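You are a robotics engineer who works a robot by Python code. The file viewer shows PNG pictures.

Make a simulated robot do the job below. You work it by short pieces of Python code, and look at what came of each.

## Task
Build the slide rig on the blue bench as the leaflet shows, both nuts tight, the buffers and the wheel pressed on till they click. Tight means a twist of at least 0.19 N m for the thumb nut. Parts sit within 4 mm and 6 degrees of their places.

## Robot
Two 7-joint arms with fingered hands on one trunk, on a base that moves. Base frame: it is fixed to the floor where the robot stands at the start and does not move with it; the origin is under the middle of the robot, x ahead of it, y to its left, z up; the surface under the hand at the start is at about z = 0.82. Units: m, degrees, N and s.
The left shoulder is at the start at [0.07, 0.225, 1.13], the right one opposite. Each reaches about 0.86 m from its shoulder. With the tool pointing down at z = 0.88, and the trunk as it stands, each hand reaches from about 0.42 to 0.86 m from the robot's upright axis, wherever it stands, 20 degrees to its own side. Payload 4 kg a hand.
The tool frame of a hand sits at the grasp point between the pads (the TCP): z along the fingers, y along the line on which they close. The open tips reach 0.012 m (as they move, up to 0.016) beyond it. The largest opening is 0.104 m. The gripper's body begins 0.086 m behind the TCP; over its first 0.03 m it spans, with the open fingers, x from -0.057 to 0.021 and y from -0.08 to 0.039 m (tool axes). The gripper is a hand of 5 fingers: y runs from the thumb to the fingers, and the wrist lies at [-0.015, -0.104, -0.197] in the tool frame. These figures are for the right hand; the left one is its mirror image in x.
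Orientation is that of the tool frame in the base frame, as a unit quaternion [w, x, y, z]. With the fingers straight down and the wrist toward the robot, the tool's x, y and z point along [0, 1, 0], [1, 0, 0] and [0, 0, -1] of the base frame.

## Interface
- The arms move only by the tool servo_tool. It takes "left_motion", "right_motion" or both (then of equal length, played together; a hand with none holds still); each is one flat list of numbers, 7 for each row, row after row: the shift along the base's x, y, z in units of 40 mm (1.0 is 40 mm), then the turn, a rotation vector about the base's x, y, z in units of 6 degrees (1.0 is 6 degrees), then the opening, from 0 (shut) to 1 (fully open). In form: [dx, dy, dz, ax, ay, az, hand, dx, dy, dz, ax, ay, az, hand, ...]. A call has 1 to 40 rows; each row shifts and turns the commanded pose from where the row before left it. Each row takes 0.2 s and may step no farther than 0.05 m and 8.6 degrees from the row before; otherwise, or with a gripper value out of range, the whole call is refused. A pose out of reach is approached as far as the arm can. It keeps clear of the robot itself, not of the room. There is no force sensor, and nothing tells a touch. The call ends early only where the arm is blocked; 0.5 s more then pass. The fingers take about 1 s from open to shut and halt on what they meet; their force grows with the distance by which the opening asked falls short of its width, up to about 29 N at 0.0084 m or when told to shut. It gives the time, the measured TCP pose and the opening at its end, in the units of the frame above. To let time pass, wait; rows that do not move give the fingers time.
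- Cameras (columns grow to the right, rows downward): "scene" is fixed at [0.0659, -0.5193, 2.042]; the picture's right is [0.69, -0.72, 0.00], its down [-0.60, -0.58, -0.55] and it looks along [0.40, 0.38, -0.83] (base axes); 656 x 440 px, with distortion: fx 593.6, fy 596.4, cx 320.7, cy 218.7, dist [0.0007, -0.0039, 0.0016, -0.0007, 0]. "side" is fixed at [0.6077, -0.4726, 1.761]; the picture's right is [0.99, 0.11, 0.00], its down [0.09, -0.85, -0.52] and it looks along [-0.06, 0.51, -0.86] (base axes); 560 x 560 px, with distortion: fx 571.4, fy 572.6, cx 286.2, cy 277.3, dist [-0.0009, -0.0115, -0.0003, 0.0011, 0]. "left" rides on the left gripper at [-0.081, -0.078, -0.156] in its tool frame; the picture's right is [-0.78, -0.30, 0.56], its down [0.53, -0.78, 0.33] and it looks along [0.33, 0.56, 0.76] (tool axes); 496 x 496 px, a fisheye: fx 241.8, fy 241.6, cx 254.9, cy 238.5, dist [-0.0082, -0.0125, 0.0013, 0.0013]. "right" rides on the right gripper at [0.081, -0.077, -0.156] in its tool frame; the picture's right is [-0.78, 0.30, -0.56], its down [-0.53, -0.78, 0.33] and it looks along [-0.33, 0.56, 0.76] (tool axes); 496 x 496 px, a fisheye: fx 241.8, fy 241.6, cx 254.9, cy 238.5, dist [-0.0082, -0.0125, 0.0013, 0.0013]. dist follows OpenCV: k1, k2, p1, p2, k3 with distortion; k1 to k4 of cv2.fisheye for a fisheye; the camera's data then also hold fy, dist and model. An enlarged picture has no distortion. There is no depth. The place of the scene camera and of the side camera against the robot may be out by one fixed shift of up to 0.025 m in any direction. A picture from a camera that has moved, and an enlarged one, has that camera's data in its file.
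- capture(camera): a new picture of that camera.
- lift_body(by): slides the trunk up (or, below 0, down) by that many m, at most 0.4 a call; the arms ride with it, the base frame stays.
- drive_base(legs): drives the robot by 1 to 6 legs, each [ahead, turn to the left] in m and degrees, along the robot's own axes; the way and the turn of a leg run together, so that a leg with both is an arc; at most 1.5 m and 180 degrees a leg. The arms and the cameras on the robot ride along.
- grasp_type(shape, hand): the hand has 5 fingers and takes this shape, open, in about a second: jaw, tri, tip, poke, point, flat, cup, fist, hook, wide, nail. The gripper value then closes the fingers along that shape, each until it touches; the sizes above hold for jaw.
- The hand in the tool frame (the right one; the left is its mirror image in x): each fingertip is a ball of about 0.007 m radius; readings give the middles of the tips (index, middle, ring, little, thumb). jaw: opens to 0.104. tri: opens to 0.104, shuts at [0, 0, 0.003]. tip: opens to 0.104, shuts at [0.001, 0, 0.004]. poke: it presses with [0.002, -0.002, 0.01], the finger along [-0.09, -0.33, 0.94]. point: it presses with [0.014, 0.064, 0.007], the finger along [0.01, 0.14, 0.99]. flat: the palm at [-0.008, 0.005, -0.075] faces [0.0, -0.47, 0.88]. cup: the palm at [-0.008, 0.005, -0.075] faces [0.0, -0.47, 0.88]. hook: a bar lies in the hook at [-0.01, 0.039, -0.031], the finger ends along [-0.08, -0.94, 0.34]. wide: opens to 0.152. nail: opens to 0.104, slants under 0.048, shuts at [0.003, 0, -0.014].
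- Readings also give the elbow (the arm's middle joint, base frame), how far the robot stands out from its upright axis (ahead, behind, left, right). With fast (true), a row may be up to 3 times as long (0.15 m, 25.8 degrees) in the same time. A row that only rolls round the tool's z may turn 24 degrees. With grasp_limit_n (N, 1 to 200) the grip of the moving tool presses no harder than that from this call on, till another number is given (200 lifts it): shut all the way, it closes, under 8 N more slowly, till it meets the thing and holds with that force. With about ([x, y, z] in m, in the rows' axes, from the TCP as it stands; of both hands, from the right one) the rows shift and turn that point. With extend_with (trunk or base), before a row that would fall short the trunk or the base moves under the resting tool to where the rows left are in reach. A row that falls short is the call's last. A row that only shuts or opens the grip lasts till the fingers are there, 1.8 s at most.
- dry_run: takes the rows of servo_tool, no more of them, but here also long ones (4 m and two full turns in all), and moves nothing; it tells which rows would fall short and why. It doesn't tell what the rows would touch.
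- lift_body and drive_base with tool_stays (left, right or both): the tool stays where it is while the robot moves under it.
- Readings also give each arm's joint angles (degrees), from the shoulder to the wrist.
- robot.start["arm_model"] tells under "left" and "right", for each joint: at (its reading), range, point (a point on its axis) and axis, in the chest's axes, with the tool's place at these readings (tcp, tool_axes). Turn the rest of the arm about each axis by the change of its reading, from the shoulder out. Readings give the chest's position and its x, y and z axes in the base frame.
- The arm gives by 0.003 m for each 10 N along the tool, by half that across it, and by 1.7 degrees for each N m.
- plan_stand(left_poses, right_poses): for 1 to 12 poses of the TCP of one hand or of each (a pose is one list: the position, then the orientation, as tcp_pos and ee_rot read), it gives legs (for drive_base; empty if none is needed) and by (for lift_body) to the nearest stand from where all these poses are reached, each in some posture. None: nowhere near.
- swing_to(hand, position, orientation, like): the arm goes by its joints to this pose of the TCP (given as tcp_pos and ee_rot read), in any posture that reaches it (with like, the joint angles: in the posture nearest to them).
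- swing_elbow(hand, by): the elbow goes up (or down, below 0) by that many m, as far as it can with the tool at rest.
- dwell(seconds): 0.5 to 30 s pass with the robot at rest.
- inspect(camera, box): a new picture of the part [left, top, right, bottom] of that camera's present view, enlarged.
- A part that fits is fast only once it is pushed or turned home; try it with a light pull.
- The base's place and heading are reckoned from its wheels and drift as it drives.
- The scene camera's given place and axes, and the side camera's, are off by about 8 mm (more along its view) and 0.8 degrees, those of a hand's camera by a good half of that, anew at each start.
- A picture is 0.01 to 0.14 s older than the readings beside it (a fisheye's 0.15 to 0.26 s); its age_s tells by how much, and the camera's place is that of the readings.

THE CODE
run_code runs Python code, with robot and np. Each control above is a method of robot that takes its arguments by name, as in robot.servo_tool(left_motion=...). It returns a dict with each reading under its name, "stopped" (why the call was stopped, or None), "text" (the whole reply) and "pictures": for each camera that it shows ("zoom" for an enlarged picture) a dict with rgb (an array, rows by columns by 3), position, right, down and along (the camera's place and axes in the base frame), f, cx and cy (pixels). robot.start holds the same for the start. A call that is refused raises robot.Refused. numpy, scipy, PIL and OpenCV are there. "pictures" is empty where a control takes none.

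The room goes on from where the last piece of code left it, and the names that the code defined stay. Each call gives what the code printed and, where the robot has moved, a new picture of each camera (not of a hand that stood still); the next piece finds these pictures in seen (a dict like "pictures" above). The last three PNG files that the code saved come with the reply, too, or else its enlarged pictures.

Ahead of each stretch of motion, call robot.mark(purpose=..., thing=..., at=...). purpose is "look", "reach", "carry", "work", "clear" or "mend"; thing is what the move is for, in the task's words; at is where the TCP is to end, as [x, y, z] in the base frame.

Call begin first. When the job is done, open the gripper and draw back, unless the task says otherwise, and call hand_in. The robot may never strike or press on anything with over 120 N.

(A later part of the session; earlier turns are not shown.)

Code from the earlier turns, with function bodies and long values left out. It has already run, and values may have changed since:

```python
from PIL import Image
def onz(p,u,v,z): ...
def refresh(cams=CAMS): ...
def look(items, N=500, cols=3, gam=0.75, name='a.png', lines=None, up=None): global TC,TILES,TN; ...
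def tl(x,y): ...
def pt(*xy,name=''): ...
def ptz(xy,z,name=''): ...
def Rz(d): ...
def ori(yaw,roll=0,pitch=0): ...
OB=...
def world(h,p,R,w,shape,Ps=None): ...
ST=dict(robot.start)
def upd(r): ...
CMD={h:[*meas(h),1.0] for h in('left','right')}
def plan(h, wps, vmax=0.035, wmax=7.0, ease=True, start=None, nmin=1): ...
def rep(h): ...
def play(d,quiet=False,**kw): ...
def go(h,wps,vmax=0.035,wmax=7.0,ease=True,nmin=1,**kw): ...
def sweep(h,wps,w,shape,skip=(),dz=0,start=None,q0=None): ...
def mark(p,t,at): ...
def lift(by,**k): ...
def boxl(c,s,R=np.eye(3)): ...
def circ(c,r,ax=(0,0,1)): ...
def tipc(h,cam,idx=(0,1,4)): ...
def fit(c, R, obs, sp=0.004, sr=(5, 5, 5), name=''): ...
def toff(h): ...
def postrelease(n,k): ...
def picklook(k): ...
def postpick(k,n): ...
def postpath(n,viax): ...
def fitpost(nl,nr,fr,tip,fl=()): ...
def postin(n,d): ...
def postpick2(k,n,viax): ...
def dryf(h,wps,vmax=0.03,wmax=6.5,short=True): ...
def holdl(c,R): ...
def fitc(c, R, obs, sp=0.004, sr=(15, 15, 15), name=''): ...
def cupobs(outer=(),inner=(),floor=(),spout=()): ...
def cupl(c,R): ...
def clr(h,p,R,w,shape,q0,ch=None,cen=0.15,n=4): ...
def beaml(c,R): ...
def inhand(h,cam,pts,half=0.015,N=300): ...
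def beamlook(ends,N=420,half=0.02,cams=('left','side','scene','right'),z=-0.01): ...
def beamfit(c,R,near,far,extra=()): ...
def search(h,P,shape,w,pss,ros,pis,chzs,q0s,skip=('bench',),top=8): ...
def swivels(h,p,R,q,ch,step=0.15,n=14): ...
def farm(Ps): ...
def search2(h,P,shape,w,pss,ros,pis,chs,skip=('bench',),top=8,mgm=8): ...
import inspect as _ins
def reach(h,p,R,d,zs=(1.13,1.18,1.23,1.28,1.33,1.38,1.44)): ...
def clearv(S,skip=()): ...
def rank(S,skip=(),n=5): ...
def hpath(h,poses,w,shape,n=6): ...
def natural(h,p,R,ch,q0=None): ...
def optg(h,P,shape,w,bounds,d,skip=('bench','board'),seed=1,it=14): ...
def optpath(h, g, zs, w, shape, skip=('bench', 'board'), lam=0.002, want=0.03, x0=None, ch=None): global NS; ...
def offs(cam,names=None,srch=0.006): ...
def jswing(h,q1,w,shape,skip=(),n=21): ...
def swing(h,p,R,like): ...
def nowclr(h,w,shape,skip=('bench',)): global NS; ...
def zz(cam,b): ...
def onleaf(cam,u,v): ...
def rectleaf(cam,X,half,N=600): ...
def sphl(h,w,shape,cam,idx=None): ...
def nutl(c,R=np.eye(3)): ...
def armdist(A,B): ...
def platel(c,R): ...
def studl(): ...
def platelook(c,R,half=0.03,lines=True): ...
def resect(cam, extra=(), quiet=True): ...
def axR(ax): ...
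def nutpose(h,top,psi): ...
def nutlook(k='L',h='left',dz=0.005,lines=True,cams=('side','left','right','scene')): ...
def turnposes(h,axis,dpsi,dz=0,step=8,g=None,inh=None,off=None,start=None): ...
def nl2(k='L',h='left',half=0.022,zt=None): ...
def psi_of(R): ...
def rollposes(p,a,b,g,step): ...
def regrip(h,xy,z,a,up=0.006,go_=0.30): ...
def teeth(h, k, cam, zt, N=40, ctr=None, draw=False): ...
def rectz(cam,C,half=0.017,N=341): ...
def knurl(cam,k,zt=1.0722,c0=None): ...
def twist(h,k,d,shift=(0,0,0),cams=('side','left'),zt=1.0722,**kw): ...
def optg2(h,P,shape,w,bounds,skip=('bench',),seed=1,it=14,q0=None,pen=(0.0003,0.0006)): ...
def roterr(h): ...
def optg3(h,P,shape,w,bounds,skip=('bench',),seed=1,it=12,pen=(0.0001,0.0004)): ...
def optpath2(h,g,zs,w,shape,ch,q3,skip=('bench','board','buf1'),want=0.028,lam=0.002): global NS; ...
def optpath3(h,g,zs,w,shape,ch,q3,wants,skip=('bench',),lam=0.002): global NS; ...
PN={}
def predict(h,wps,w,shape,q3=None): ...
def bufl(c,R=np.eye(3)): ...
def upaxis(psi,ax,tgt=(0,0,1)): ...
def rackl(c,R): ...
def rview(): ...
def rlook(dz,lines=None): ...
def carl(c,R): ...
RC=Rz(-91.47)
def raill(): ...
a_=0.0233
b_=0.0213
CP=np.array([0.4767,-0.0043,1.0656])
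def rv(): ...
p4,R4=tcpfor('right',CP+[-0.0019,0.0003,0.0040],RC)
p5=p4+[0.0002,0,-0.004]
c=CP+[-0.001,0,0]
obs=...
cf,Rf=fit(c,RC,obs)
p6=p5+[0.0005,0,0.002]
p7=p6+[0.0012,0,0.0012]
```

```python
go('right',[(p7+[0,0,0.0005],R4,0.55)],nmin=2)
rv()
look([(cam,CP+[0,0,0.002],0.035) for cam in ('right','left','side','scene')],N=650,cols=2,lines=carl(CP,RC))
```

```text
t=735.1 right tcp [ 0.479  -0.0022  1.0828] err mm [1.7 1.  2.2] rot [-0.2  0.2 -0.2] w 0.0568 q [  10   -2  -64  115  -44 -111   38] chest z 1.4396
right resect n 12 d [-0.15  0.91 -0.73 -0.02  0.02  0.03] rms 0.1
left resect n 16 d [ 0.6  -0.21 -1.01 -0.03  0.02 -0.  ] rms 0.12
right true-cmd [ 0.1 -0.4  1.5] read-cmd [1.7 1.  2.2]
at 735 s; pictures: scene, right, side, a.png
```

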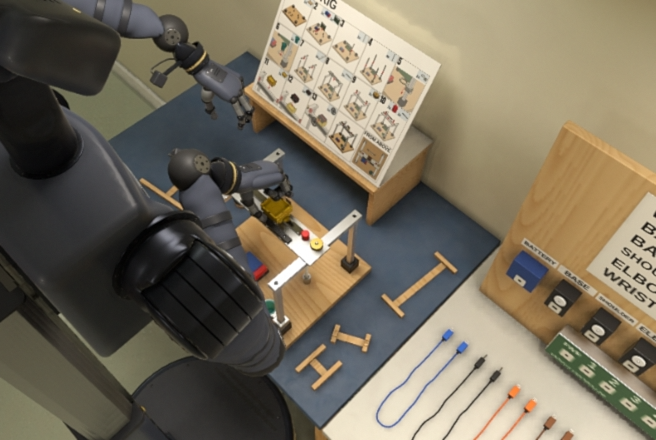

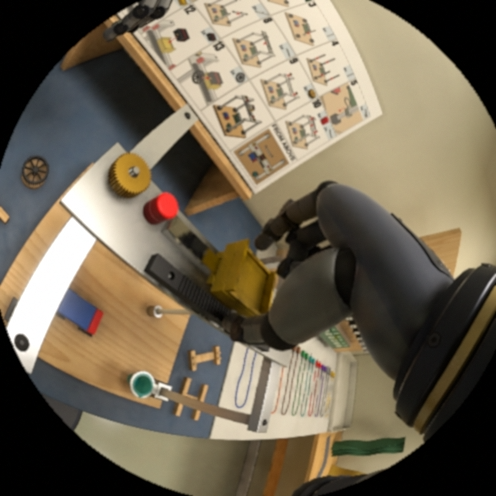

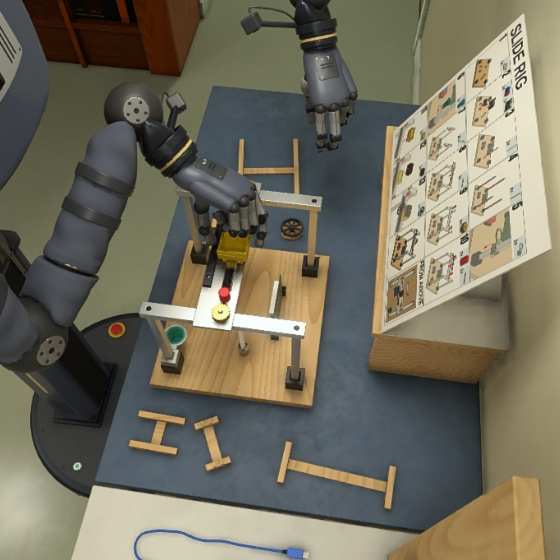

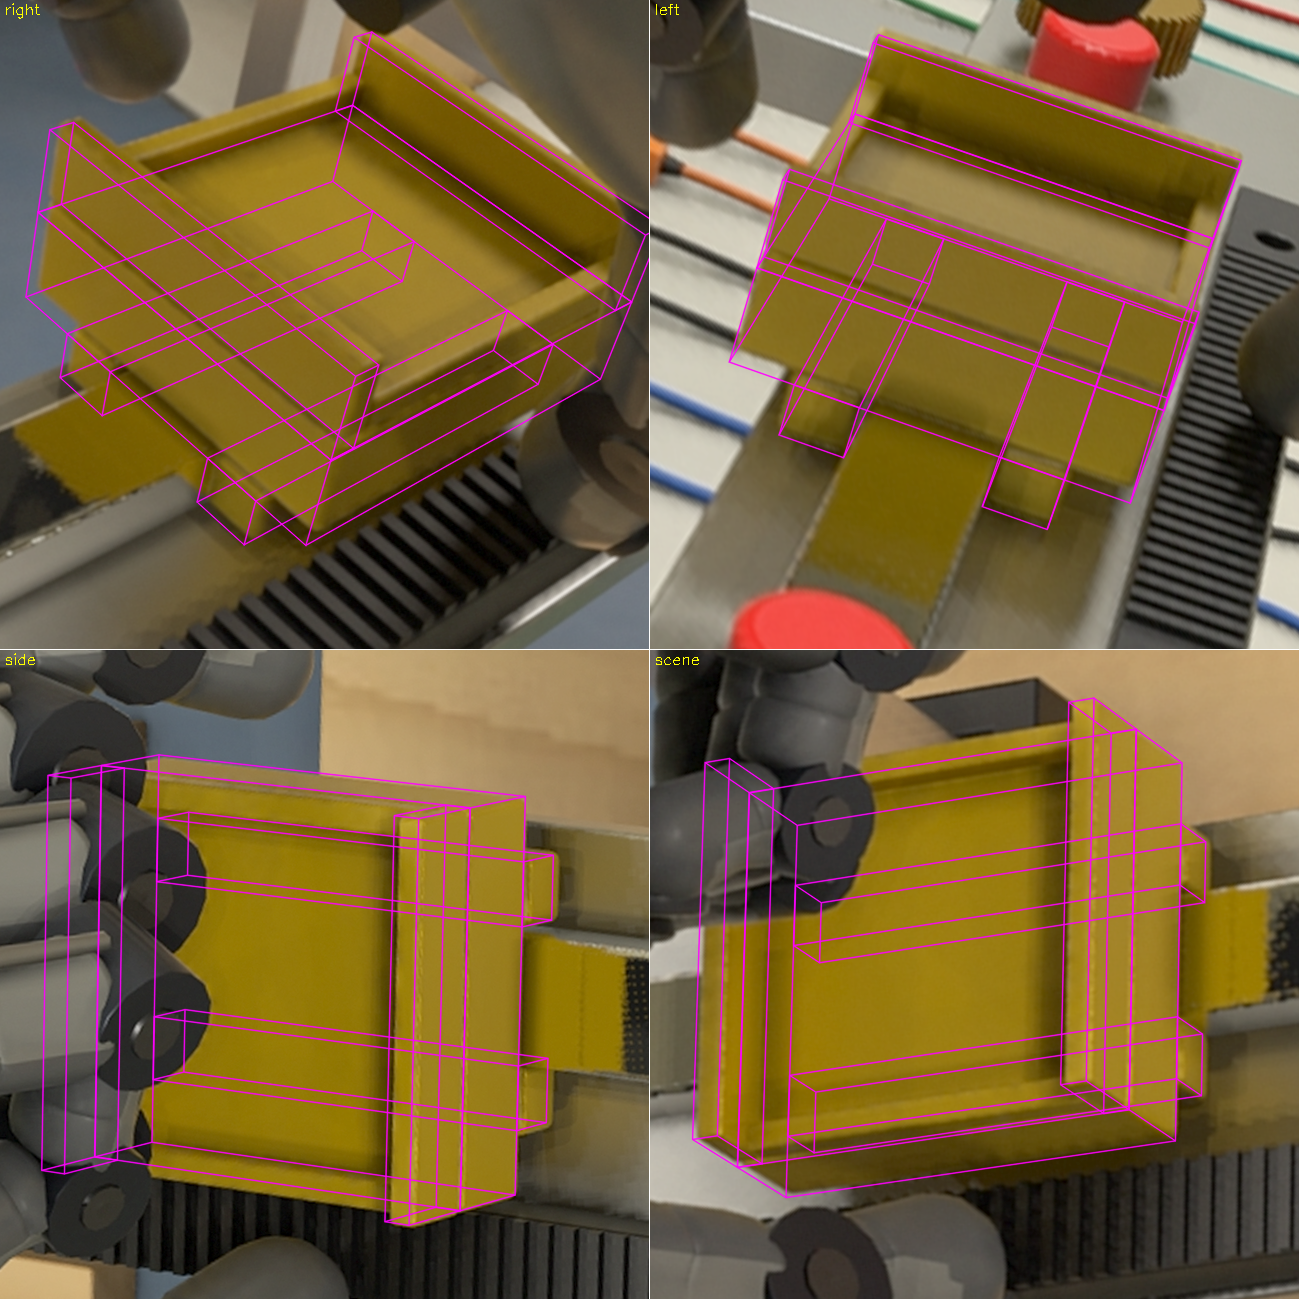

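```python
OB['carr']=(CP+[0,-0.0005,0.0075],np.array([0.0235,0.0215,0.0137]),RC)
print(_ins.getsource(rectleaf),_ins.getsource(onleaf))
print(OB['leaf'])
```

```text
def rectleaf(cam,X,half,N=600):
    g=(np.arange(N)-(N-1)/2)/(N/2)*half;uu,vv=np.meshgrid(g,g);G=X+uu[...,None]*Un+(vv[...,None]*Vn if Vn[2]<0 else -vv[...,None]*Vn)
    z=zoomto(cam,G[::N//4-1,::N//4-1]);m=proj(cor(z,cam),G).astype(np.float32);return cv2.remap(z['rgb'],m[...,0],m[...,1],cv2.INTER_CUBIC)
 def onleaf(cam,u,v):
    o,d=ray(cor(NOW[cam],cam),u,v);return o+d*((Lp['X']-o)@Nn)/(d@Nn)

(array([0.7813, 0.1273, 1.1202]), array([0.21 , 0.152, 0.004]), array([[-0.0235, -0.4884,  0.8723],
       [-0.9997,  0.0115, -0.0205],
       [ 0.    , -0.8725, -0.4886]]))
at 735 s; pictures: none, as the robot has not moved
```

```python
ims=[rectleaf('right',onleaf('right',u,v),0.048,680) for u,v in [(172,35),(203,78),(232,115),(263,155)]]
Image.fromarray(np.vstack([np.hstack(ims[:2]),np.hstack(ims[2:])])).save('b.png')
mo=np.array([0.8066,0.3925,0.84])
look([(cam,mo,0.05) for cam in ('left','right','side','scene')],N=500,cols=2)
```

```text
at 735 s; pictures: b.png, a.png
```

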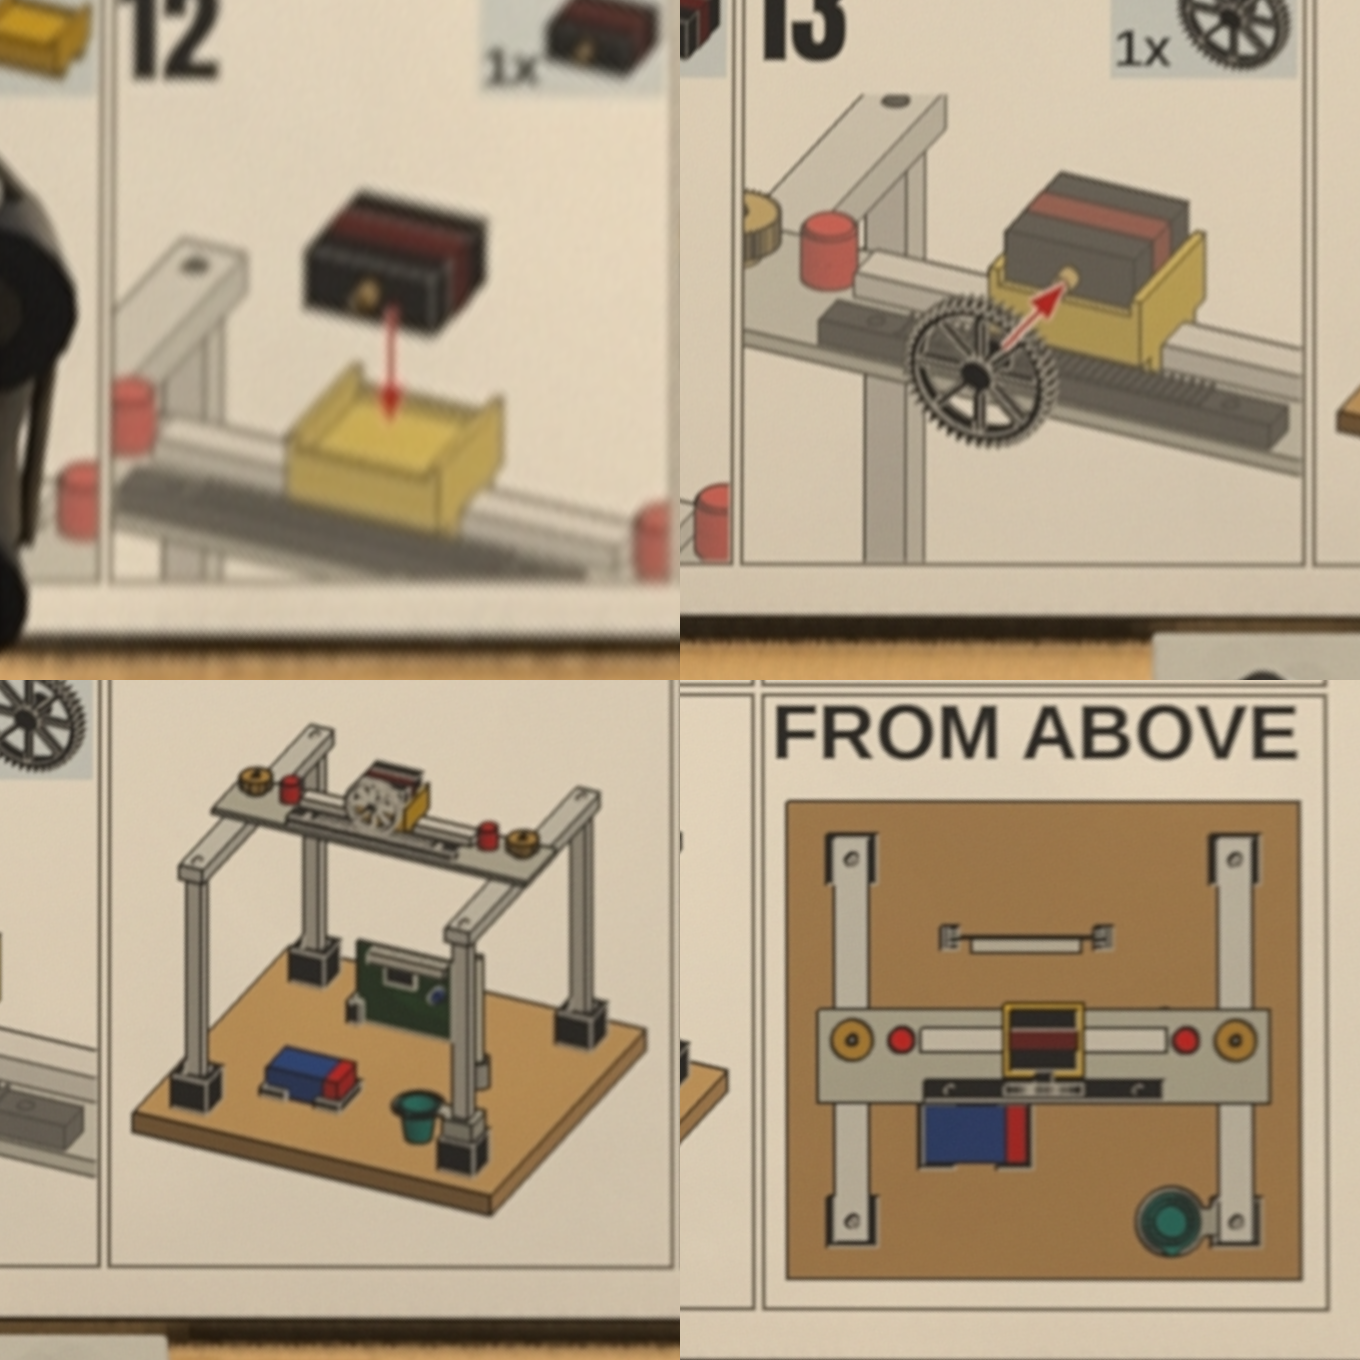

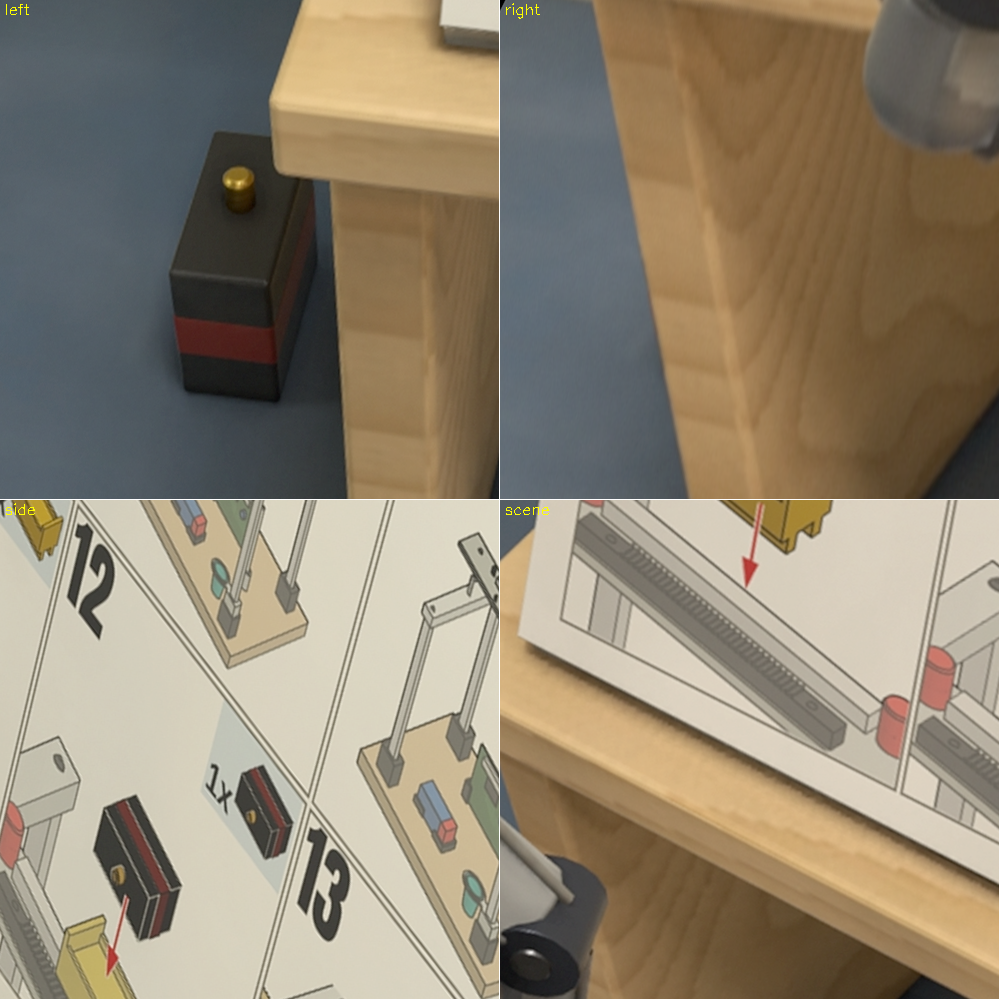

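```python
look([('left',mo,0.032),('left',np.array([0.540,0.203,0.835]),0.032),('side',np.array([0.540,0.203,0.835]),0.032),('right',np.array([0.540,0.203,0.835]),0.032)],N=680,cols=2,gam=0.6)
for k in ['legL','shelf','wall','bench','stand']: print(k,OB[k][0],OB[k][1])
```

```text
legL [0.812 0.355 0.895] [0.098 0.008 0.08 ]
shelf [0.795 0.141 0.973] [0.102 0.226 0.01 ]
wall [0.948 0.    1.2  ] [0.05 1.5  1.  ]
bench [0.59  0.    0.801] [0.3  0.9  0.02]
stand [ 0.754 -0.672  1.1  ] [0.01 0.3  0.29]
at 735 s; pictures: a.png
```

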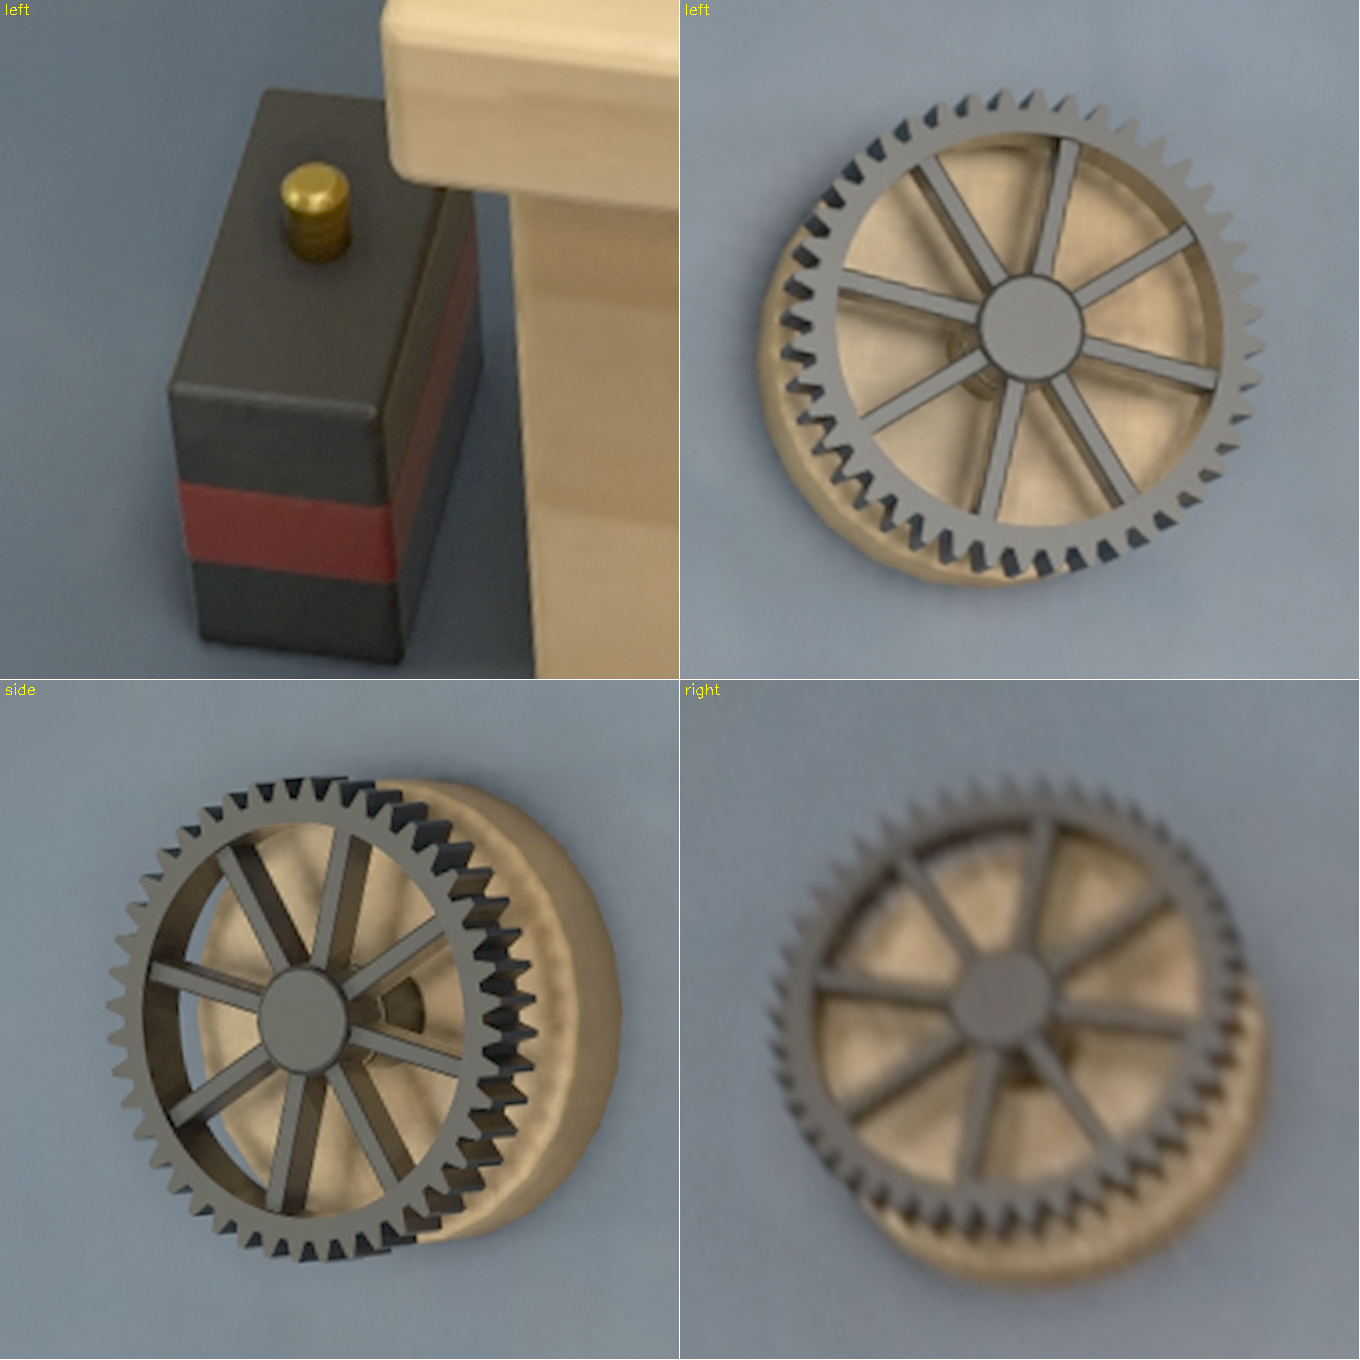

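```python
WT=pt((1031,327),(303,1019),(1001,999),name='wheel top')
for xy in [(782,325),(1266,345),(1008,89),(1043,572),(306,777),(302,1261),(107,1005)]: print(round(np.linalg.norm(onz(*tl(*xy),WT[2])-WT)*1000,1),end=' ')
print()
n1=ptz((200,640),0.821);n2=ptz((403,663),0.821);n3=ptz((484,365),0.821);print(np.linalg.norm(n1-n2),np.linalg.norm(n2-n3))
MY=np.degrees(np.arctan2(*(n3-n2)[1::-1]));print(MY)
for z in(0.853,0.854,0.855,0.856): print(z,onz(*tl(168,388),z)-n1,onz(*tl(383,412),z)-n2,onz(*tl(266,88),z)-n1)
print(ori(0,-45).round(2),ori(-90,45).round(2))
MC=np.array([0.8066,0.3925,0.8375])
for ro in(-25,-35,-45):
    R=ori(0,ro);p=MC+[0,0.006,0]-R@[0,0,0.0035];print('pick',ro,reach('left',p,R,0.1107),rank(world('left',p,R,0.053,'tip'),(),4))
    R=ori(-91.5,90+ro);p=CP+[0,0,0.011+0.016]-R@[0,0,0.0035]
    for d in(0.1107,0.05,0.0): print('   place',d,reach('left',p,R,d))
    print('   ',rank(world('left',p,R,0.045,'tip'),(),4))
for a in(0,10,20):
    R=ori(-91.5,90-a);p=np.array([0.446,-0.004,1.0868])
    for d in(0.1107,0.05,0.0,-0.06): print('wheel',a,d,reach('left',p,R,d))
    print('   ',rank(world('left',p,R,0.045,'tri'),(),5))
```

```text
wheel top [0.5402 0.2034 0.8403] err [0.2 0.1 0.2]
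23.4 23.0 22.7 22.8 22.8 22.6 22.9 
 [0.7839 0.4023 0.821 ]
 [0.7841 0.3828 0.821 ]
 [0.8226 0.3826 0.821 ]
0.019502197354897582 0.038522770053443484
-0.3682613525792146
0.853 [0.0027 0.0009 0.032 ] [0.0026 0.0006 0.032 ] [0.042  0.0006 0.032 ]
0.854 [0.0018 0.0006 0.033 ] [0.0017 0.0004 0.033 ] [0.041  0.0003 0.033 ]
0.855 [0.001  0.0003 0.034 ] [0.0008 0.0001 0.034 ] [0.04  0.    0.034]
0.856 [0.0001 0.     0.035 ] [-0.0001 -0.0001  0.035 ] [ 0.039  -0.0003  0.035 ]
[[ 0.    1.    0.  ]
 [ 0.71  0.   -0.71]
 [-0.71  0.   -0.71]] [[ 0.71  0.    0.71]
 [ 0.   -1.    0.  ]
 [ 0.71  0.   -0.71]]
pick -25 [47, 40, 29, -1, -1, -1, -1] [(10, 'bench', 10), (25, 'legL', 0), (26, 'shelf', 27), (31, 'leaf', 27)]
   place 0.1107 [-1, -1, -1, -1, -1, 4, 13]
   place 0.05 [-1, -1, -1, 0, 5, 11, 19]
   place 0.0 [7, 5, 6, 8, 12, 17, 26]
    [(-2, 'carr', 0), (16, 'rail', 0), (20, 'rack', 1), (24, 'top', 0)]
pick -35 [36, 26, -1, -1, -1, -1, -1] [(10, 'bench', 10), (26, 'legL', 0), (47, 'shelf', 27), (47, 'wall', 2)]
   place 0.1107 [-1, -1, -1, -1, -1, 2, 10]
   place 0.05 [3, 1, 0, 2, 5, 10, 17]
   place 0.0 [12, 9, 9, 10, 13, 17, 24]
    [(-1, 'carr', 0), (16, 'rail', 0), (23, 'rack', 1), (24, 'top', 0)]
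pick -45 [20, -1, -1, -1, -1, -1, -1] [(6, 'bench', 8), (26, 'legL', 0), (47, 'wall', 2), (72, 'shelf', 27)]
   place 0.1107 [0, -1, -1, -1, -1, 2, 9]
   place 0.05 [9, 6, 4, 5, 7, 11, 17]
   place 0.0 [18, 15, 13, 14, 16, 19, 25]
    [(-1, 'carr', 0), (17, 'rail', 0), (23, 'rack', 0), (25, 'top', 0)]
wheel 0 0.1107 [-1, -1, -1, -1, 6, 15, 26]
wheel 0 0.05 [-1, -1, -1, 3, 10, 19, 30]
wheel 0 0.0 [-1, -1, 3, 9, 16, 24, 34]
wheel 0 -0.06 [7, 9, 12, 17, 24, 31, 42]
    [(1, 'carr', 0), (4, 'rack', 0), (11, 'top', 1), (16, 'rail', 0), (42, 'beamL', 26)]
wheel 10 0.1107 [-1, -1, -1, -1, 1, 9, 20]
wheel 10 0.05 [-1, -1, -1, -1, 6, 13, 24]
wheel 10 0.0 [-1, -1, 1, 6, 12, 19, 29]
wheel 10 -0.06 [7, 8, 11, 15, 20, 27, 36]
    [(2, 'carr', 12), (3, 'rack', 0), (12, 'top', 0), (18, 'rail', 0), (42, 'bufR', 0)]
wheel 20 0.1107 [-1, -1, -1, -1, -1, 4, 15]
wheel 20 0.05 [-1, -1, -1, -1, 3, 10, 19]
wheel 20 0.0 [-1, -1, 1, 4, 9, 15, 25]
wheel 20 -0.06 [10, 10, 11, 14, 18, 24, 33]
    [(2, 'carr', 12), (3, 'rack', 0), (12, 'top', 0), (19, 'rail', 0), (43, 'bufR', 0)]
at 735 s; pictures: none, as the robot has not moved
```

```python
MC=np.array([0.8034,0.3924,0.8385]);MY=-0.4
OB['motor']=(MC,np.array([0.0195,0.0099,0.0175]),Rz(MY))
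pr=CMD['right'][0]
Rw=ori(80,0,-8)
wR=[(pr+[0,0,0.035],R4,0.55),(np.array([0.52,-0.09,1.145]),ori(25,-12,-4),0.55),(np.array([0.57,-0.19,1.13]),ori(60,-4,-6),0.55),(np.array([0.59,-0.245,1.085]),Rw,0.55)]
sweep('right',wR[1:],0.057,'tip',skip=('bench',),start=wR[0]);predict('right',wR,0.05,'tip');dryf('right',wR)
print(reach('right',wR[-1][0],Rw,0.1107))
Rg=ori(MY,-25,0);pg=MC+[0,0.0055,0]-Rg@[0,0,0.0035]
wL=[(np.array([0.62,0.36,1.11]),ori(-35,-12),0.55),(np.array([0.68,0.44,1.13]),Rg,0.55)]
sweep('left',wL,0.057,'tri',skip=('bench',));predict('left',wL,0.05,'tip');dryf('left',wL)
print(reach('left',pg,Rg,0.1107,zs=(1.18,1.20,1.22,1.24,1.26)))
```

```text
sweep right clear (0.0247, 'carr', 10, 0) margin 6 err 0.0 q [ 23.  49. -24.  95.  92. -75. -63.]
[ 0.477 -0.003  1.116] [   9.   -5.  -61.  119.  -48. -113.   30.] [(82, 'beamR', 9), (86, 'psNR', 9)]
[ 0.52  -0.09   1.145] [ 19.  25. -44. 138.   5. -99.  24.] [(169, 'beamR', 6), (170, 'psNR', 6)]
[ 0.57 -0.19  1.13] [ 19.  52. -26. 119.  70. -63. -23.] [(211, 'stand', 0), (254, 'nutR', 0)]
[ 0.59  -0.245  1.085] [ 25.  51. -29.  95.  95. -71. -63.] [(127, 'stand', 0), (265, 'wall', 0)]
16 every row is in reach
[36, 40, 41, 41, 42, 44, 49]
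sweep left clear (0.0904, 'leaf', 0, 5) margin 43 err 0.0 q [ 48.  73. -59.  79. 108. -41.  -4.]
[0.62 0.36 1.11] [  85.   74. -108.   92.  120.  -37.  -34.] [(262, 'leaf', 0), (301, 'wall', 0)]
[0.68 0.44 1.13] [  85.   74. -109.   79.  129.  -31.  -13.] [(293, 'wall', 0), (293, 'leaf', 0)]
13 every row is in reach
[42, 38, 34, 28, 20]
at 735 s; pictures: scene, side
```

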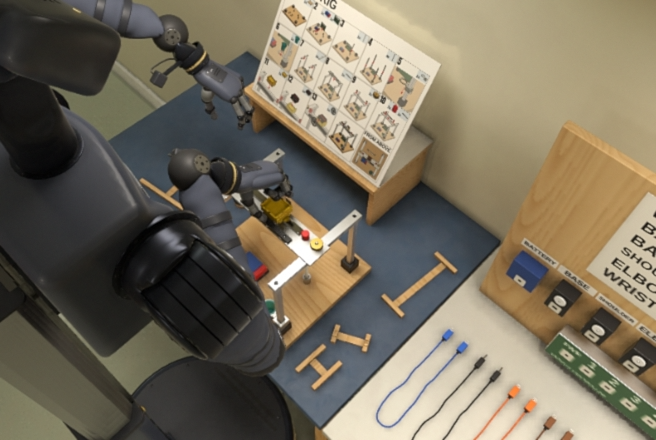

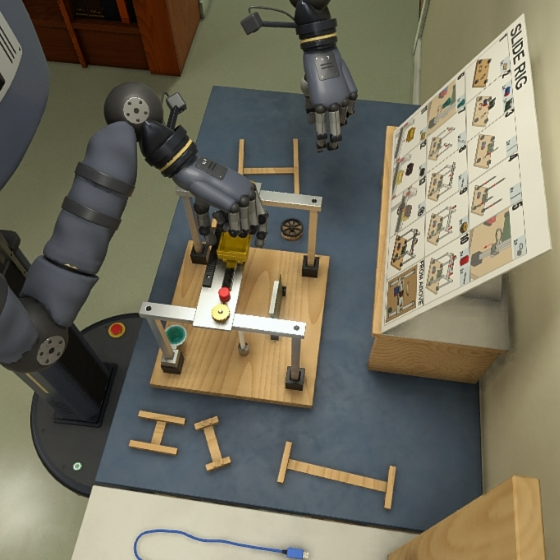

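```python
mark('clear','carriage',wR[-1][0])
go('right',wR[:1],vmax=0.015,quiet=True)
mark('reach','motor',pg)
upd(robot.grasp_type(shape='tip',hand='left'));CMD['left'][2]=1.0
play({'right':plan('right',wR[1:],0.03,6.5),'left':plan('left',wL,0.03,6.5)})
print(ST['stands out'])
rv()
look([(cam,CP+[0,0,0.002],0.04) for cam in ('right','side','scene')],N=460,cols=3,lines=carl(CP,RC))
```

```text
t=740.8 right tcp [ 0.5916 -0.2437  1.0864] err mm [1.6 1.3 1.4] rot [-0.1 -0.2 -0.1] w 0.0569 q [ 19  40 -13  95  84 -84 -63] chest z 1.44
t=740.8 left tcp [0.6795 0.4395 1.1313] err mm [-0.5 -0.5  1.3] rot [ 0.1 -0.  -0. ] w 0.0567 q [  84   74 -108   78  128  -31  -13] chest z 1.44
[0.624, 0.27, 0.603, 0.508]
right resect n 15 d [-0.49  1.23 -0.93  0.03 -0.    0.13] rms 0.03
left resect n 7 d [-0.78  0.19  0.28 -0.03 -0.06  0.01] rms 0.03
right true-cmd [1.6 0.2 2.6] read-cmd [1.6 1.3 1.4]
at 741 s; pictures: scene, right, left, side, a.png
```

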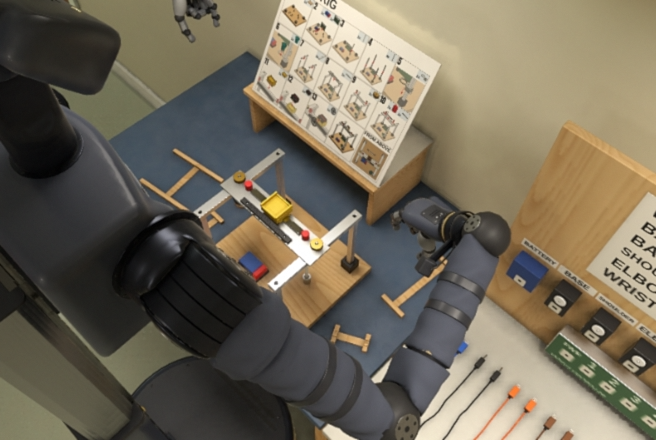

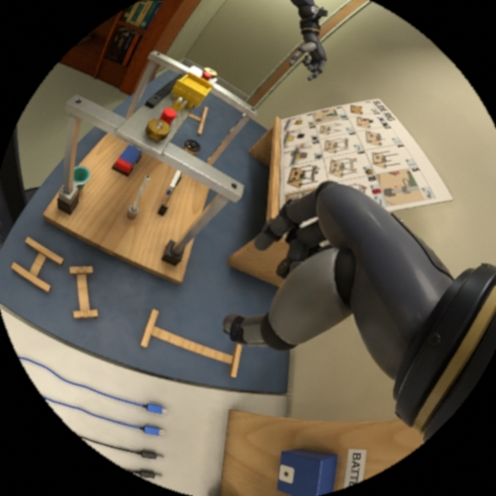

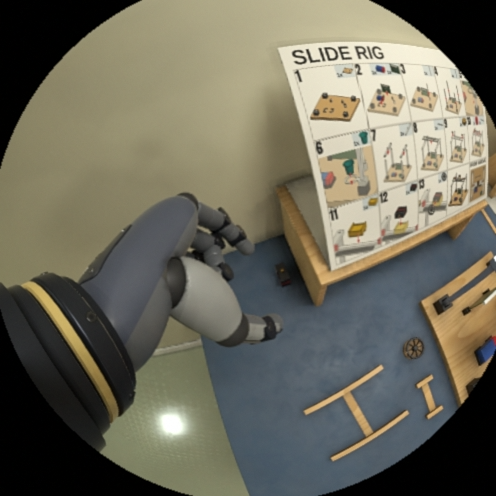

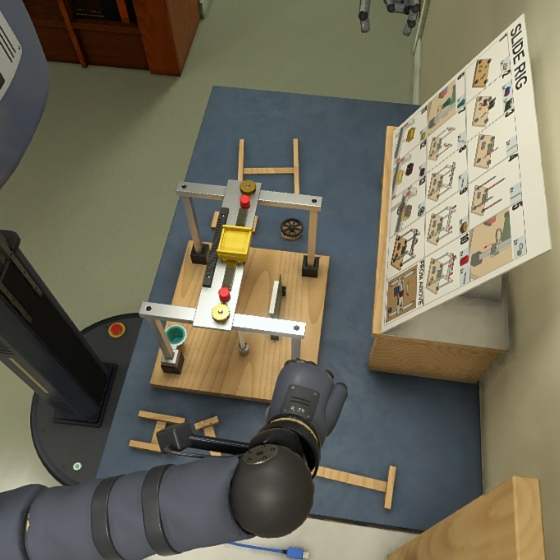

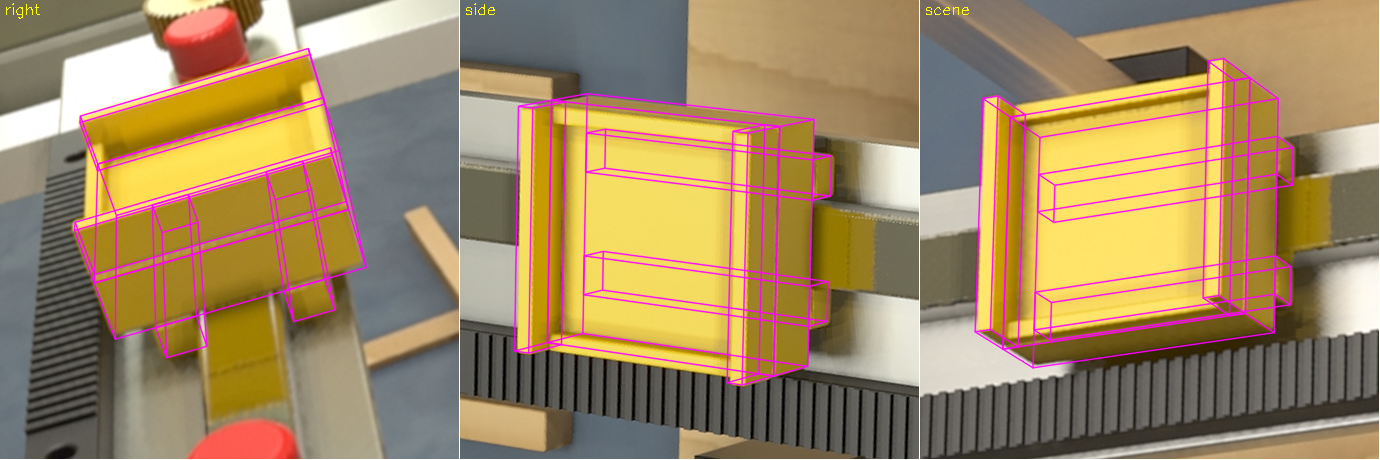

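```python
def motl(c,R): return boxl(c,[0.039,0.0197,0.035],R)+circ(c+R@[0,0,0.0255],0.0028,R[:,2])+circ(c+R@[0,0,0.0175],0.0028,R[:,2])
look([('left',MC,0.035)],N=600,cols=1,lines=motl(MC,Rz(MY)),name='b.png',gam=0.55)
look([(cam,CP+[0,0,0.01],0.032) for cam in ('right','side','scene')],N=680,cols=2,gam=1.3)
```

```text
at 741 s; pictures: b.png, a.png
```

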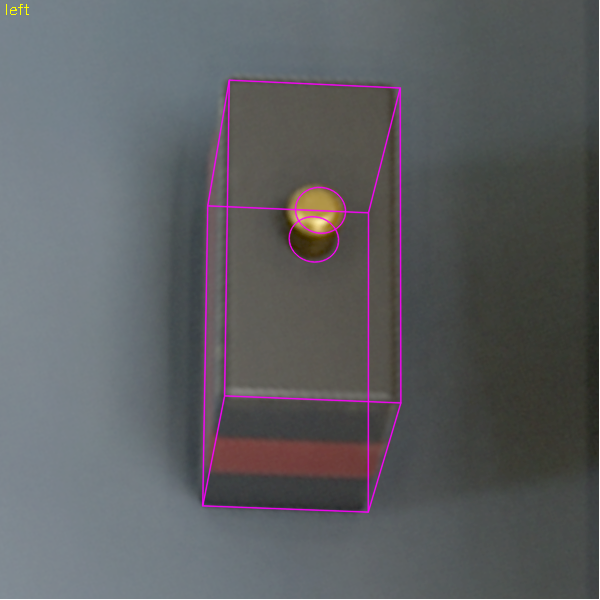

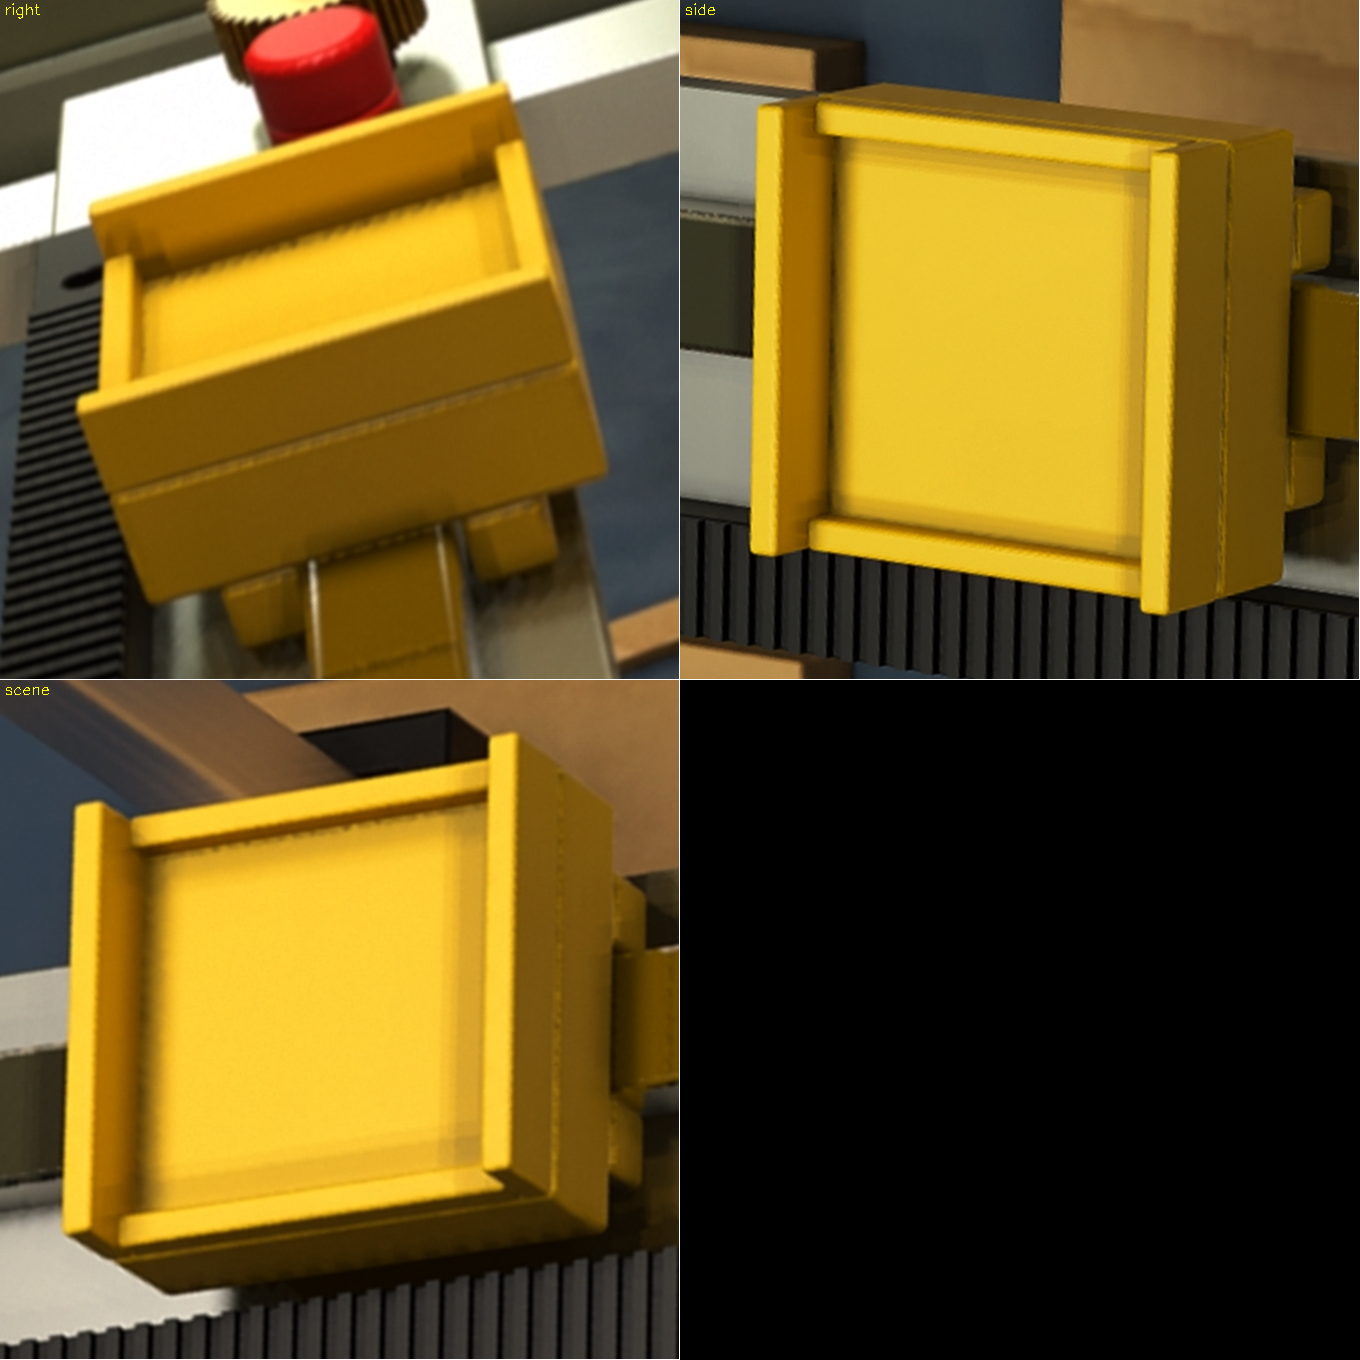

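```python
K={}
for n,pp in dict(LR=[(503,82),(759,106),(77,806)],LF=[(91,203),(751,554),(64,1231)],RR=[(547,275),(1178,153),(518,735)],RF=[(78,408),(1168,613),(509,1169)],fR=[(577,363),(1230,144)],fF=[(111,496),(1220,594),(553,1194)],lipR=[(496,148),(818,133),(132,844)],lipF=[(131,256),(810,520),(120,1219)]).items(): K[n]=pt(*pp,name=n)
KC=(K['LR']+K['LF']+K['RR']+K['RF'])/4;ax=K['RR']-K['LR']+K['RF']-K['LF'];KY=np.degrees(np.arctan2(ax[1],ax[0]));print(KC,KY)
for n in K: print(n,((Rz(KY).T@(K[n]-KC))*1000).round(1))
lift(-0.22,tool_stays='right')
rep('left');rep('right');nowclr('right',0.057,'tip');nowclr('left',0.057,'tip')
wL=[(pg+[-0.04,0.035,0.045],Rg,0.55),(pg+[-0.002,0.012,0.026],Rg,0.53)]
sweep('left',wL,0.057,'tip',skip=('bench',));dryf('left',wL)
```

```text
LR [0.4984 0.0177 1.0869] err [0.1 0.2 0.1]
LF [0.4558 0.0188 1.087 ] err [0.2 0.2 0.1]
RR [ 0.4973 -0.0289  1.0868] err [0.2 0.3 0.3]
RF [ 0.4545 -0.0278  1.0869] err [0.4 0.4 0.4]
fR [ 0.4975 -0.0294  1.0784] err [0.1 0.1]
fF [ 0.4548 -0.0279  1.0779] err [0.3 0.4 0.2]
lipR [0.4957 0.0145 1.0818] err [0.1 0.2 0.1]
lipF [0.4583 0.0158 1.0815] err [0.1 0.1 0.1]
[ 0.4765 -0.005   1.0869] -91.46517980987352
LR [-23.3  21.3   0. ]
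LF [-23.3 -21.3   0.1]
RR [23.3 21.4 -0.1]
RF [ 23.3 -21.4   0. ]
fR [23.8 21.6 -8.5]
fF [ 23.4 -21.1  -9. ]
lipR [-20.1  18.7  -5.1]
lipF [-20.4 -18.7  -5.4]
chest 1.44 -> 1.2181
t=744.7 left tcp [0.6812 0.4397 0.911 ] err mm [ 1.2 -0.3  1. ] rot [ 0.1 -0.  -0. ] w 0.0567 q [  86   74 -109   78  129  -31  -13] chest z 1.2181
t=744.7 right tcp [ 0.5919 -0.2442  1.0869] err mm [1.9 0.8 1.9] rot [-0.2 -0.2  0.3] w 0.0569 q [  44   44  -11  102   96 -102  -38] chest z 1.2181
hand [(79, 'beamR', 0), (81, 'psFR', 0), (122, 'top', 0), (123, 'stand', 26)] forearm [(125, 'stand', 0), (225, 'rodrest', 10)] elbow [0.3647, -0.4504, 1.0588]
hand [(62, 'legL', 0), (73, 'shelf', 1), (85, 'motor', 0), (110, 'leaf', 2)] forearm [(187, 'shelf', 0), (201, 'legL', 0)] elbow [0.2898, 0.5353, 1.2044]
sweep left clear (0.0105, 'motor', 0, 4) margin 38 err 0.0 q [ 59.  45. -57.  40. 103. -49. -17.]
7 every row is in reach
at 745 s; pictures: scene, left, side
```

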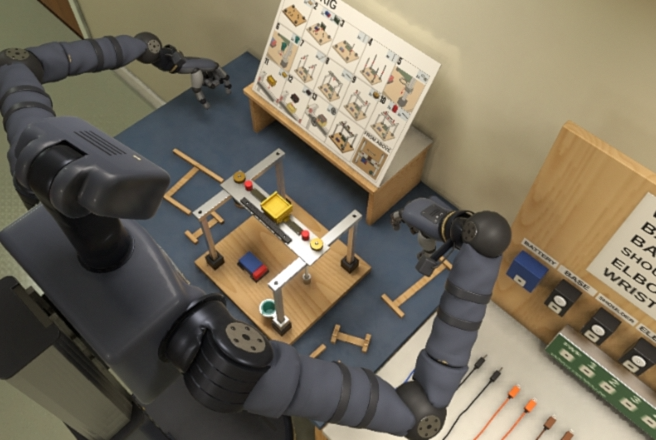

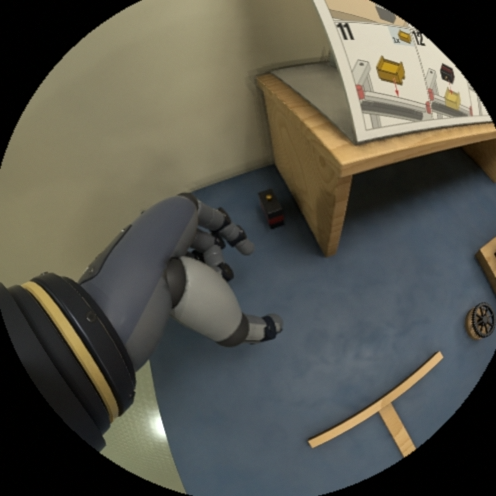

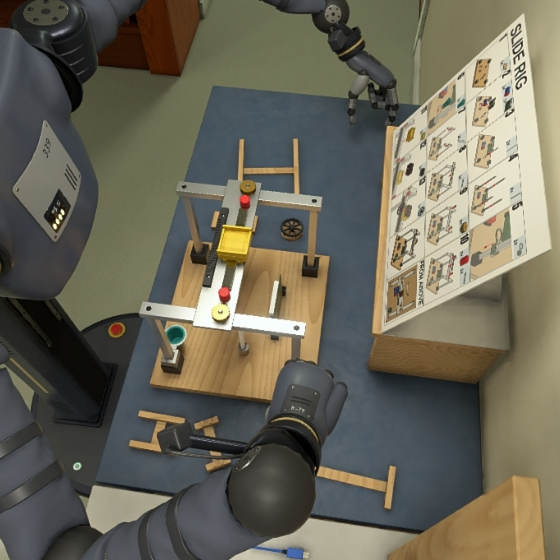

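```python
wL=[(pg+[-0.035,0.035,0.05],Rg,0.55),(pg+[-0.001,0.012,0.026],Rg,0.53)]
go('left',wL,vmax=0.025)
refresh();resect('left');toff('left');nowclr('left',0.055,'tip')
look([('left',MC+[0,0,0.01],0.045)],N=800,cols=1,lines=motl(MC,Rz(MY))+tipc('left','left',(0,4)),gam=0.55)
```

```text
t=746.8 left tcp [0.802  0.4108 0.8678] err mm [-0.4 -0.6  0.1] rot [ 0.1 -0.  -0. ] w 0.0559 q [ 74  46 -97  40 139 -40 -25] chest z 1.2181
left resect n 0 d [0. 0. 0. 0. 0. 0.] rms None
left true-cmd [1.2 0.4 1.1] read-cmd [-0.4 -0.6  0.1]
hand [(10, 'motor', 0), (36, 'legL', 0), (46, 'leaf', 27), (51, 'wall', 2)] forearm [(107, 'shelf', 0), (115, 'legL', 0)] elbow [0.4129, 0.4513, 1.1513]
at 747 s; pictures: scene, left, side, a.png
```

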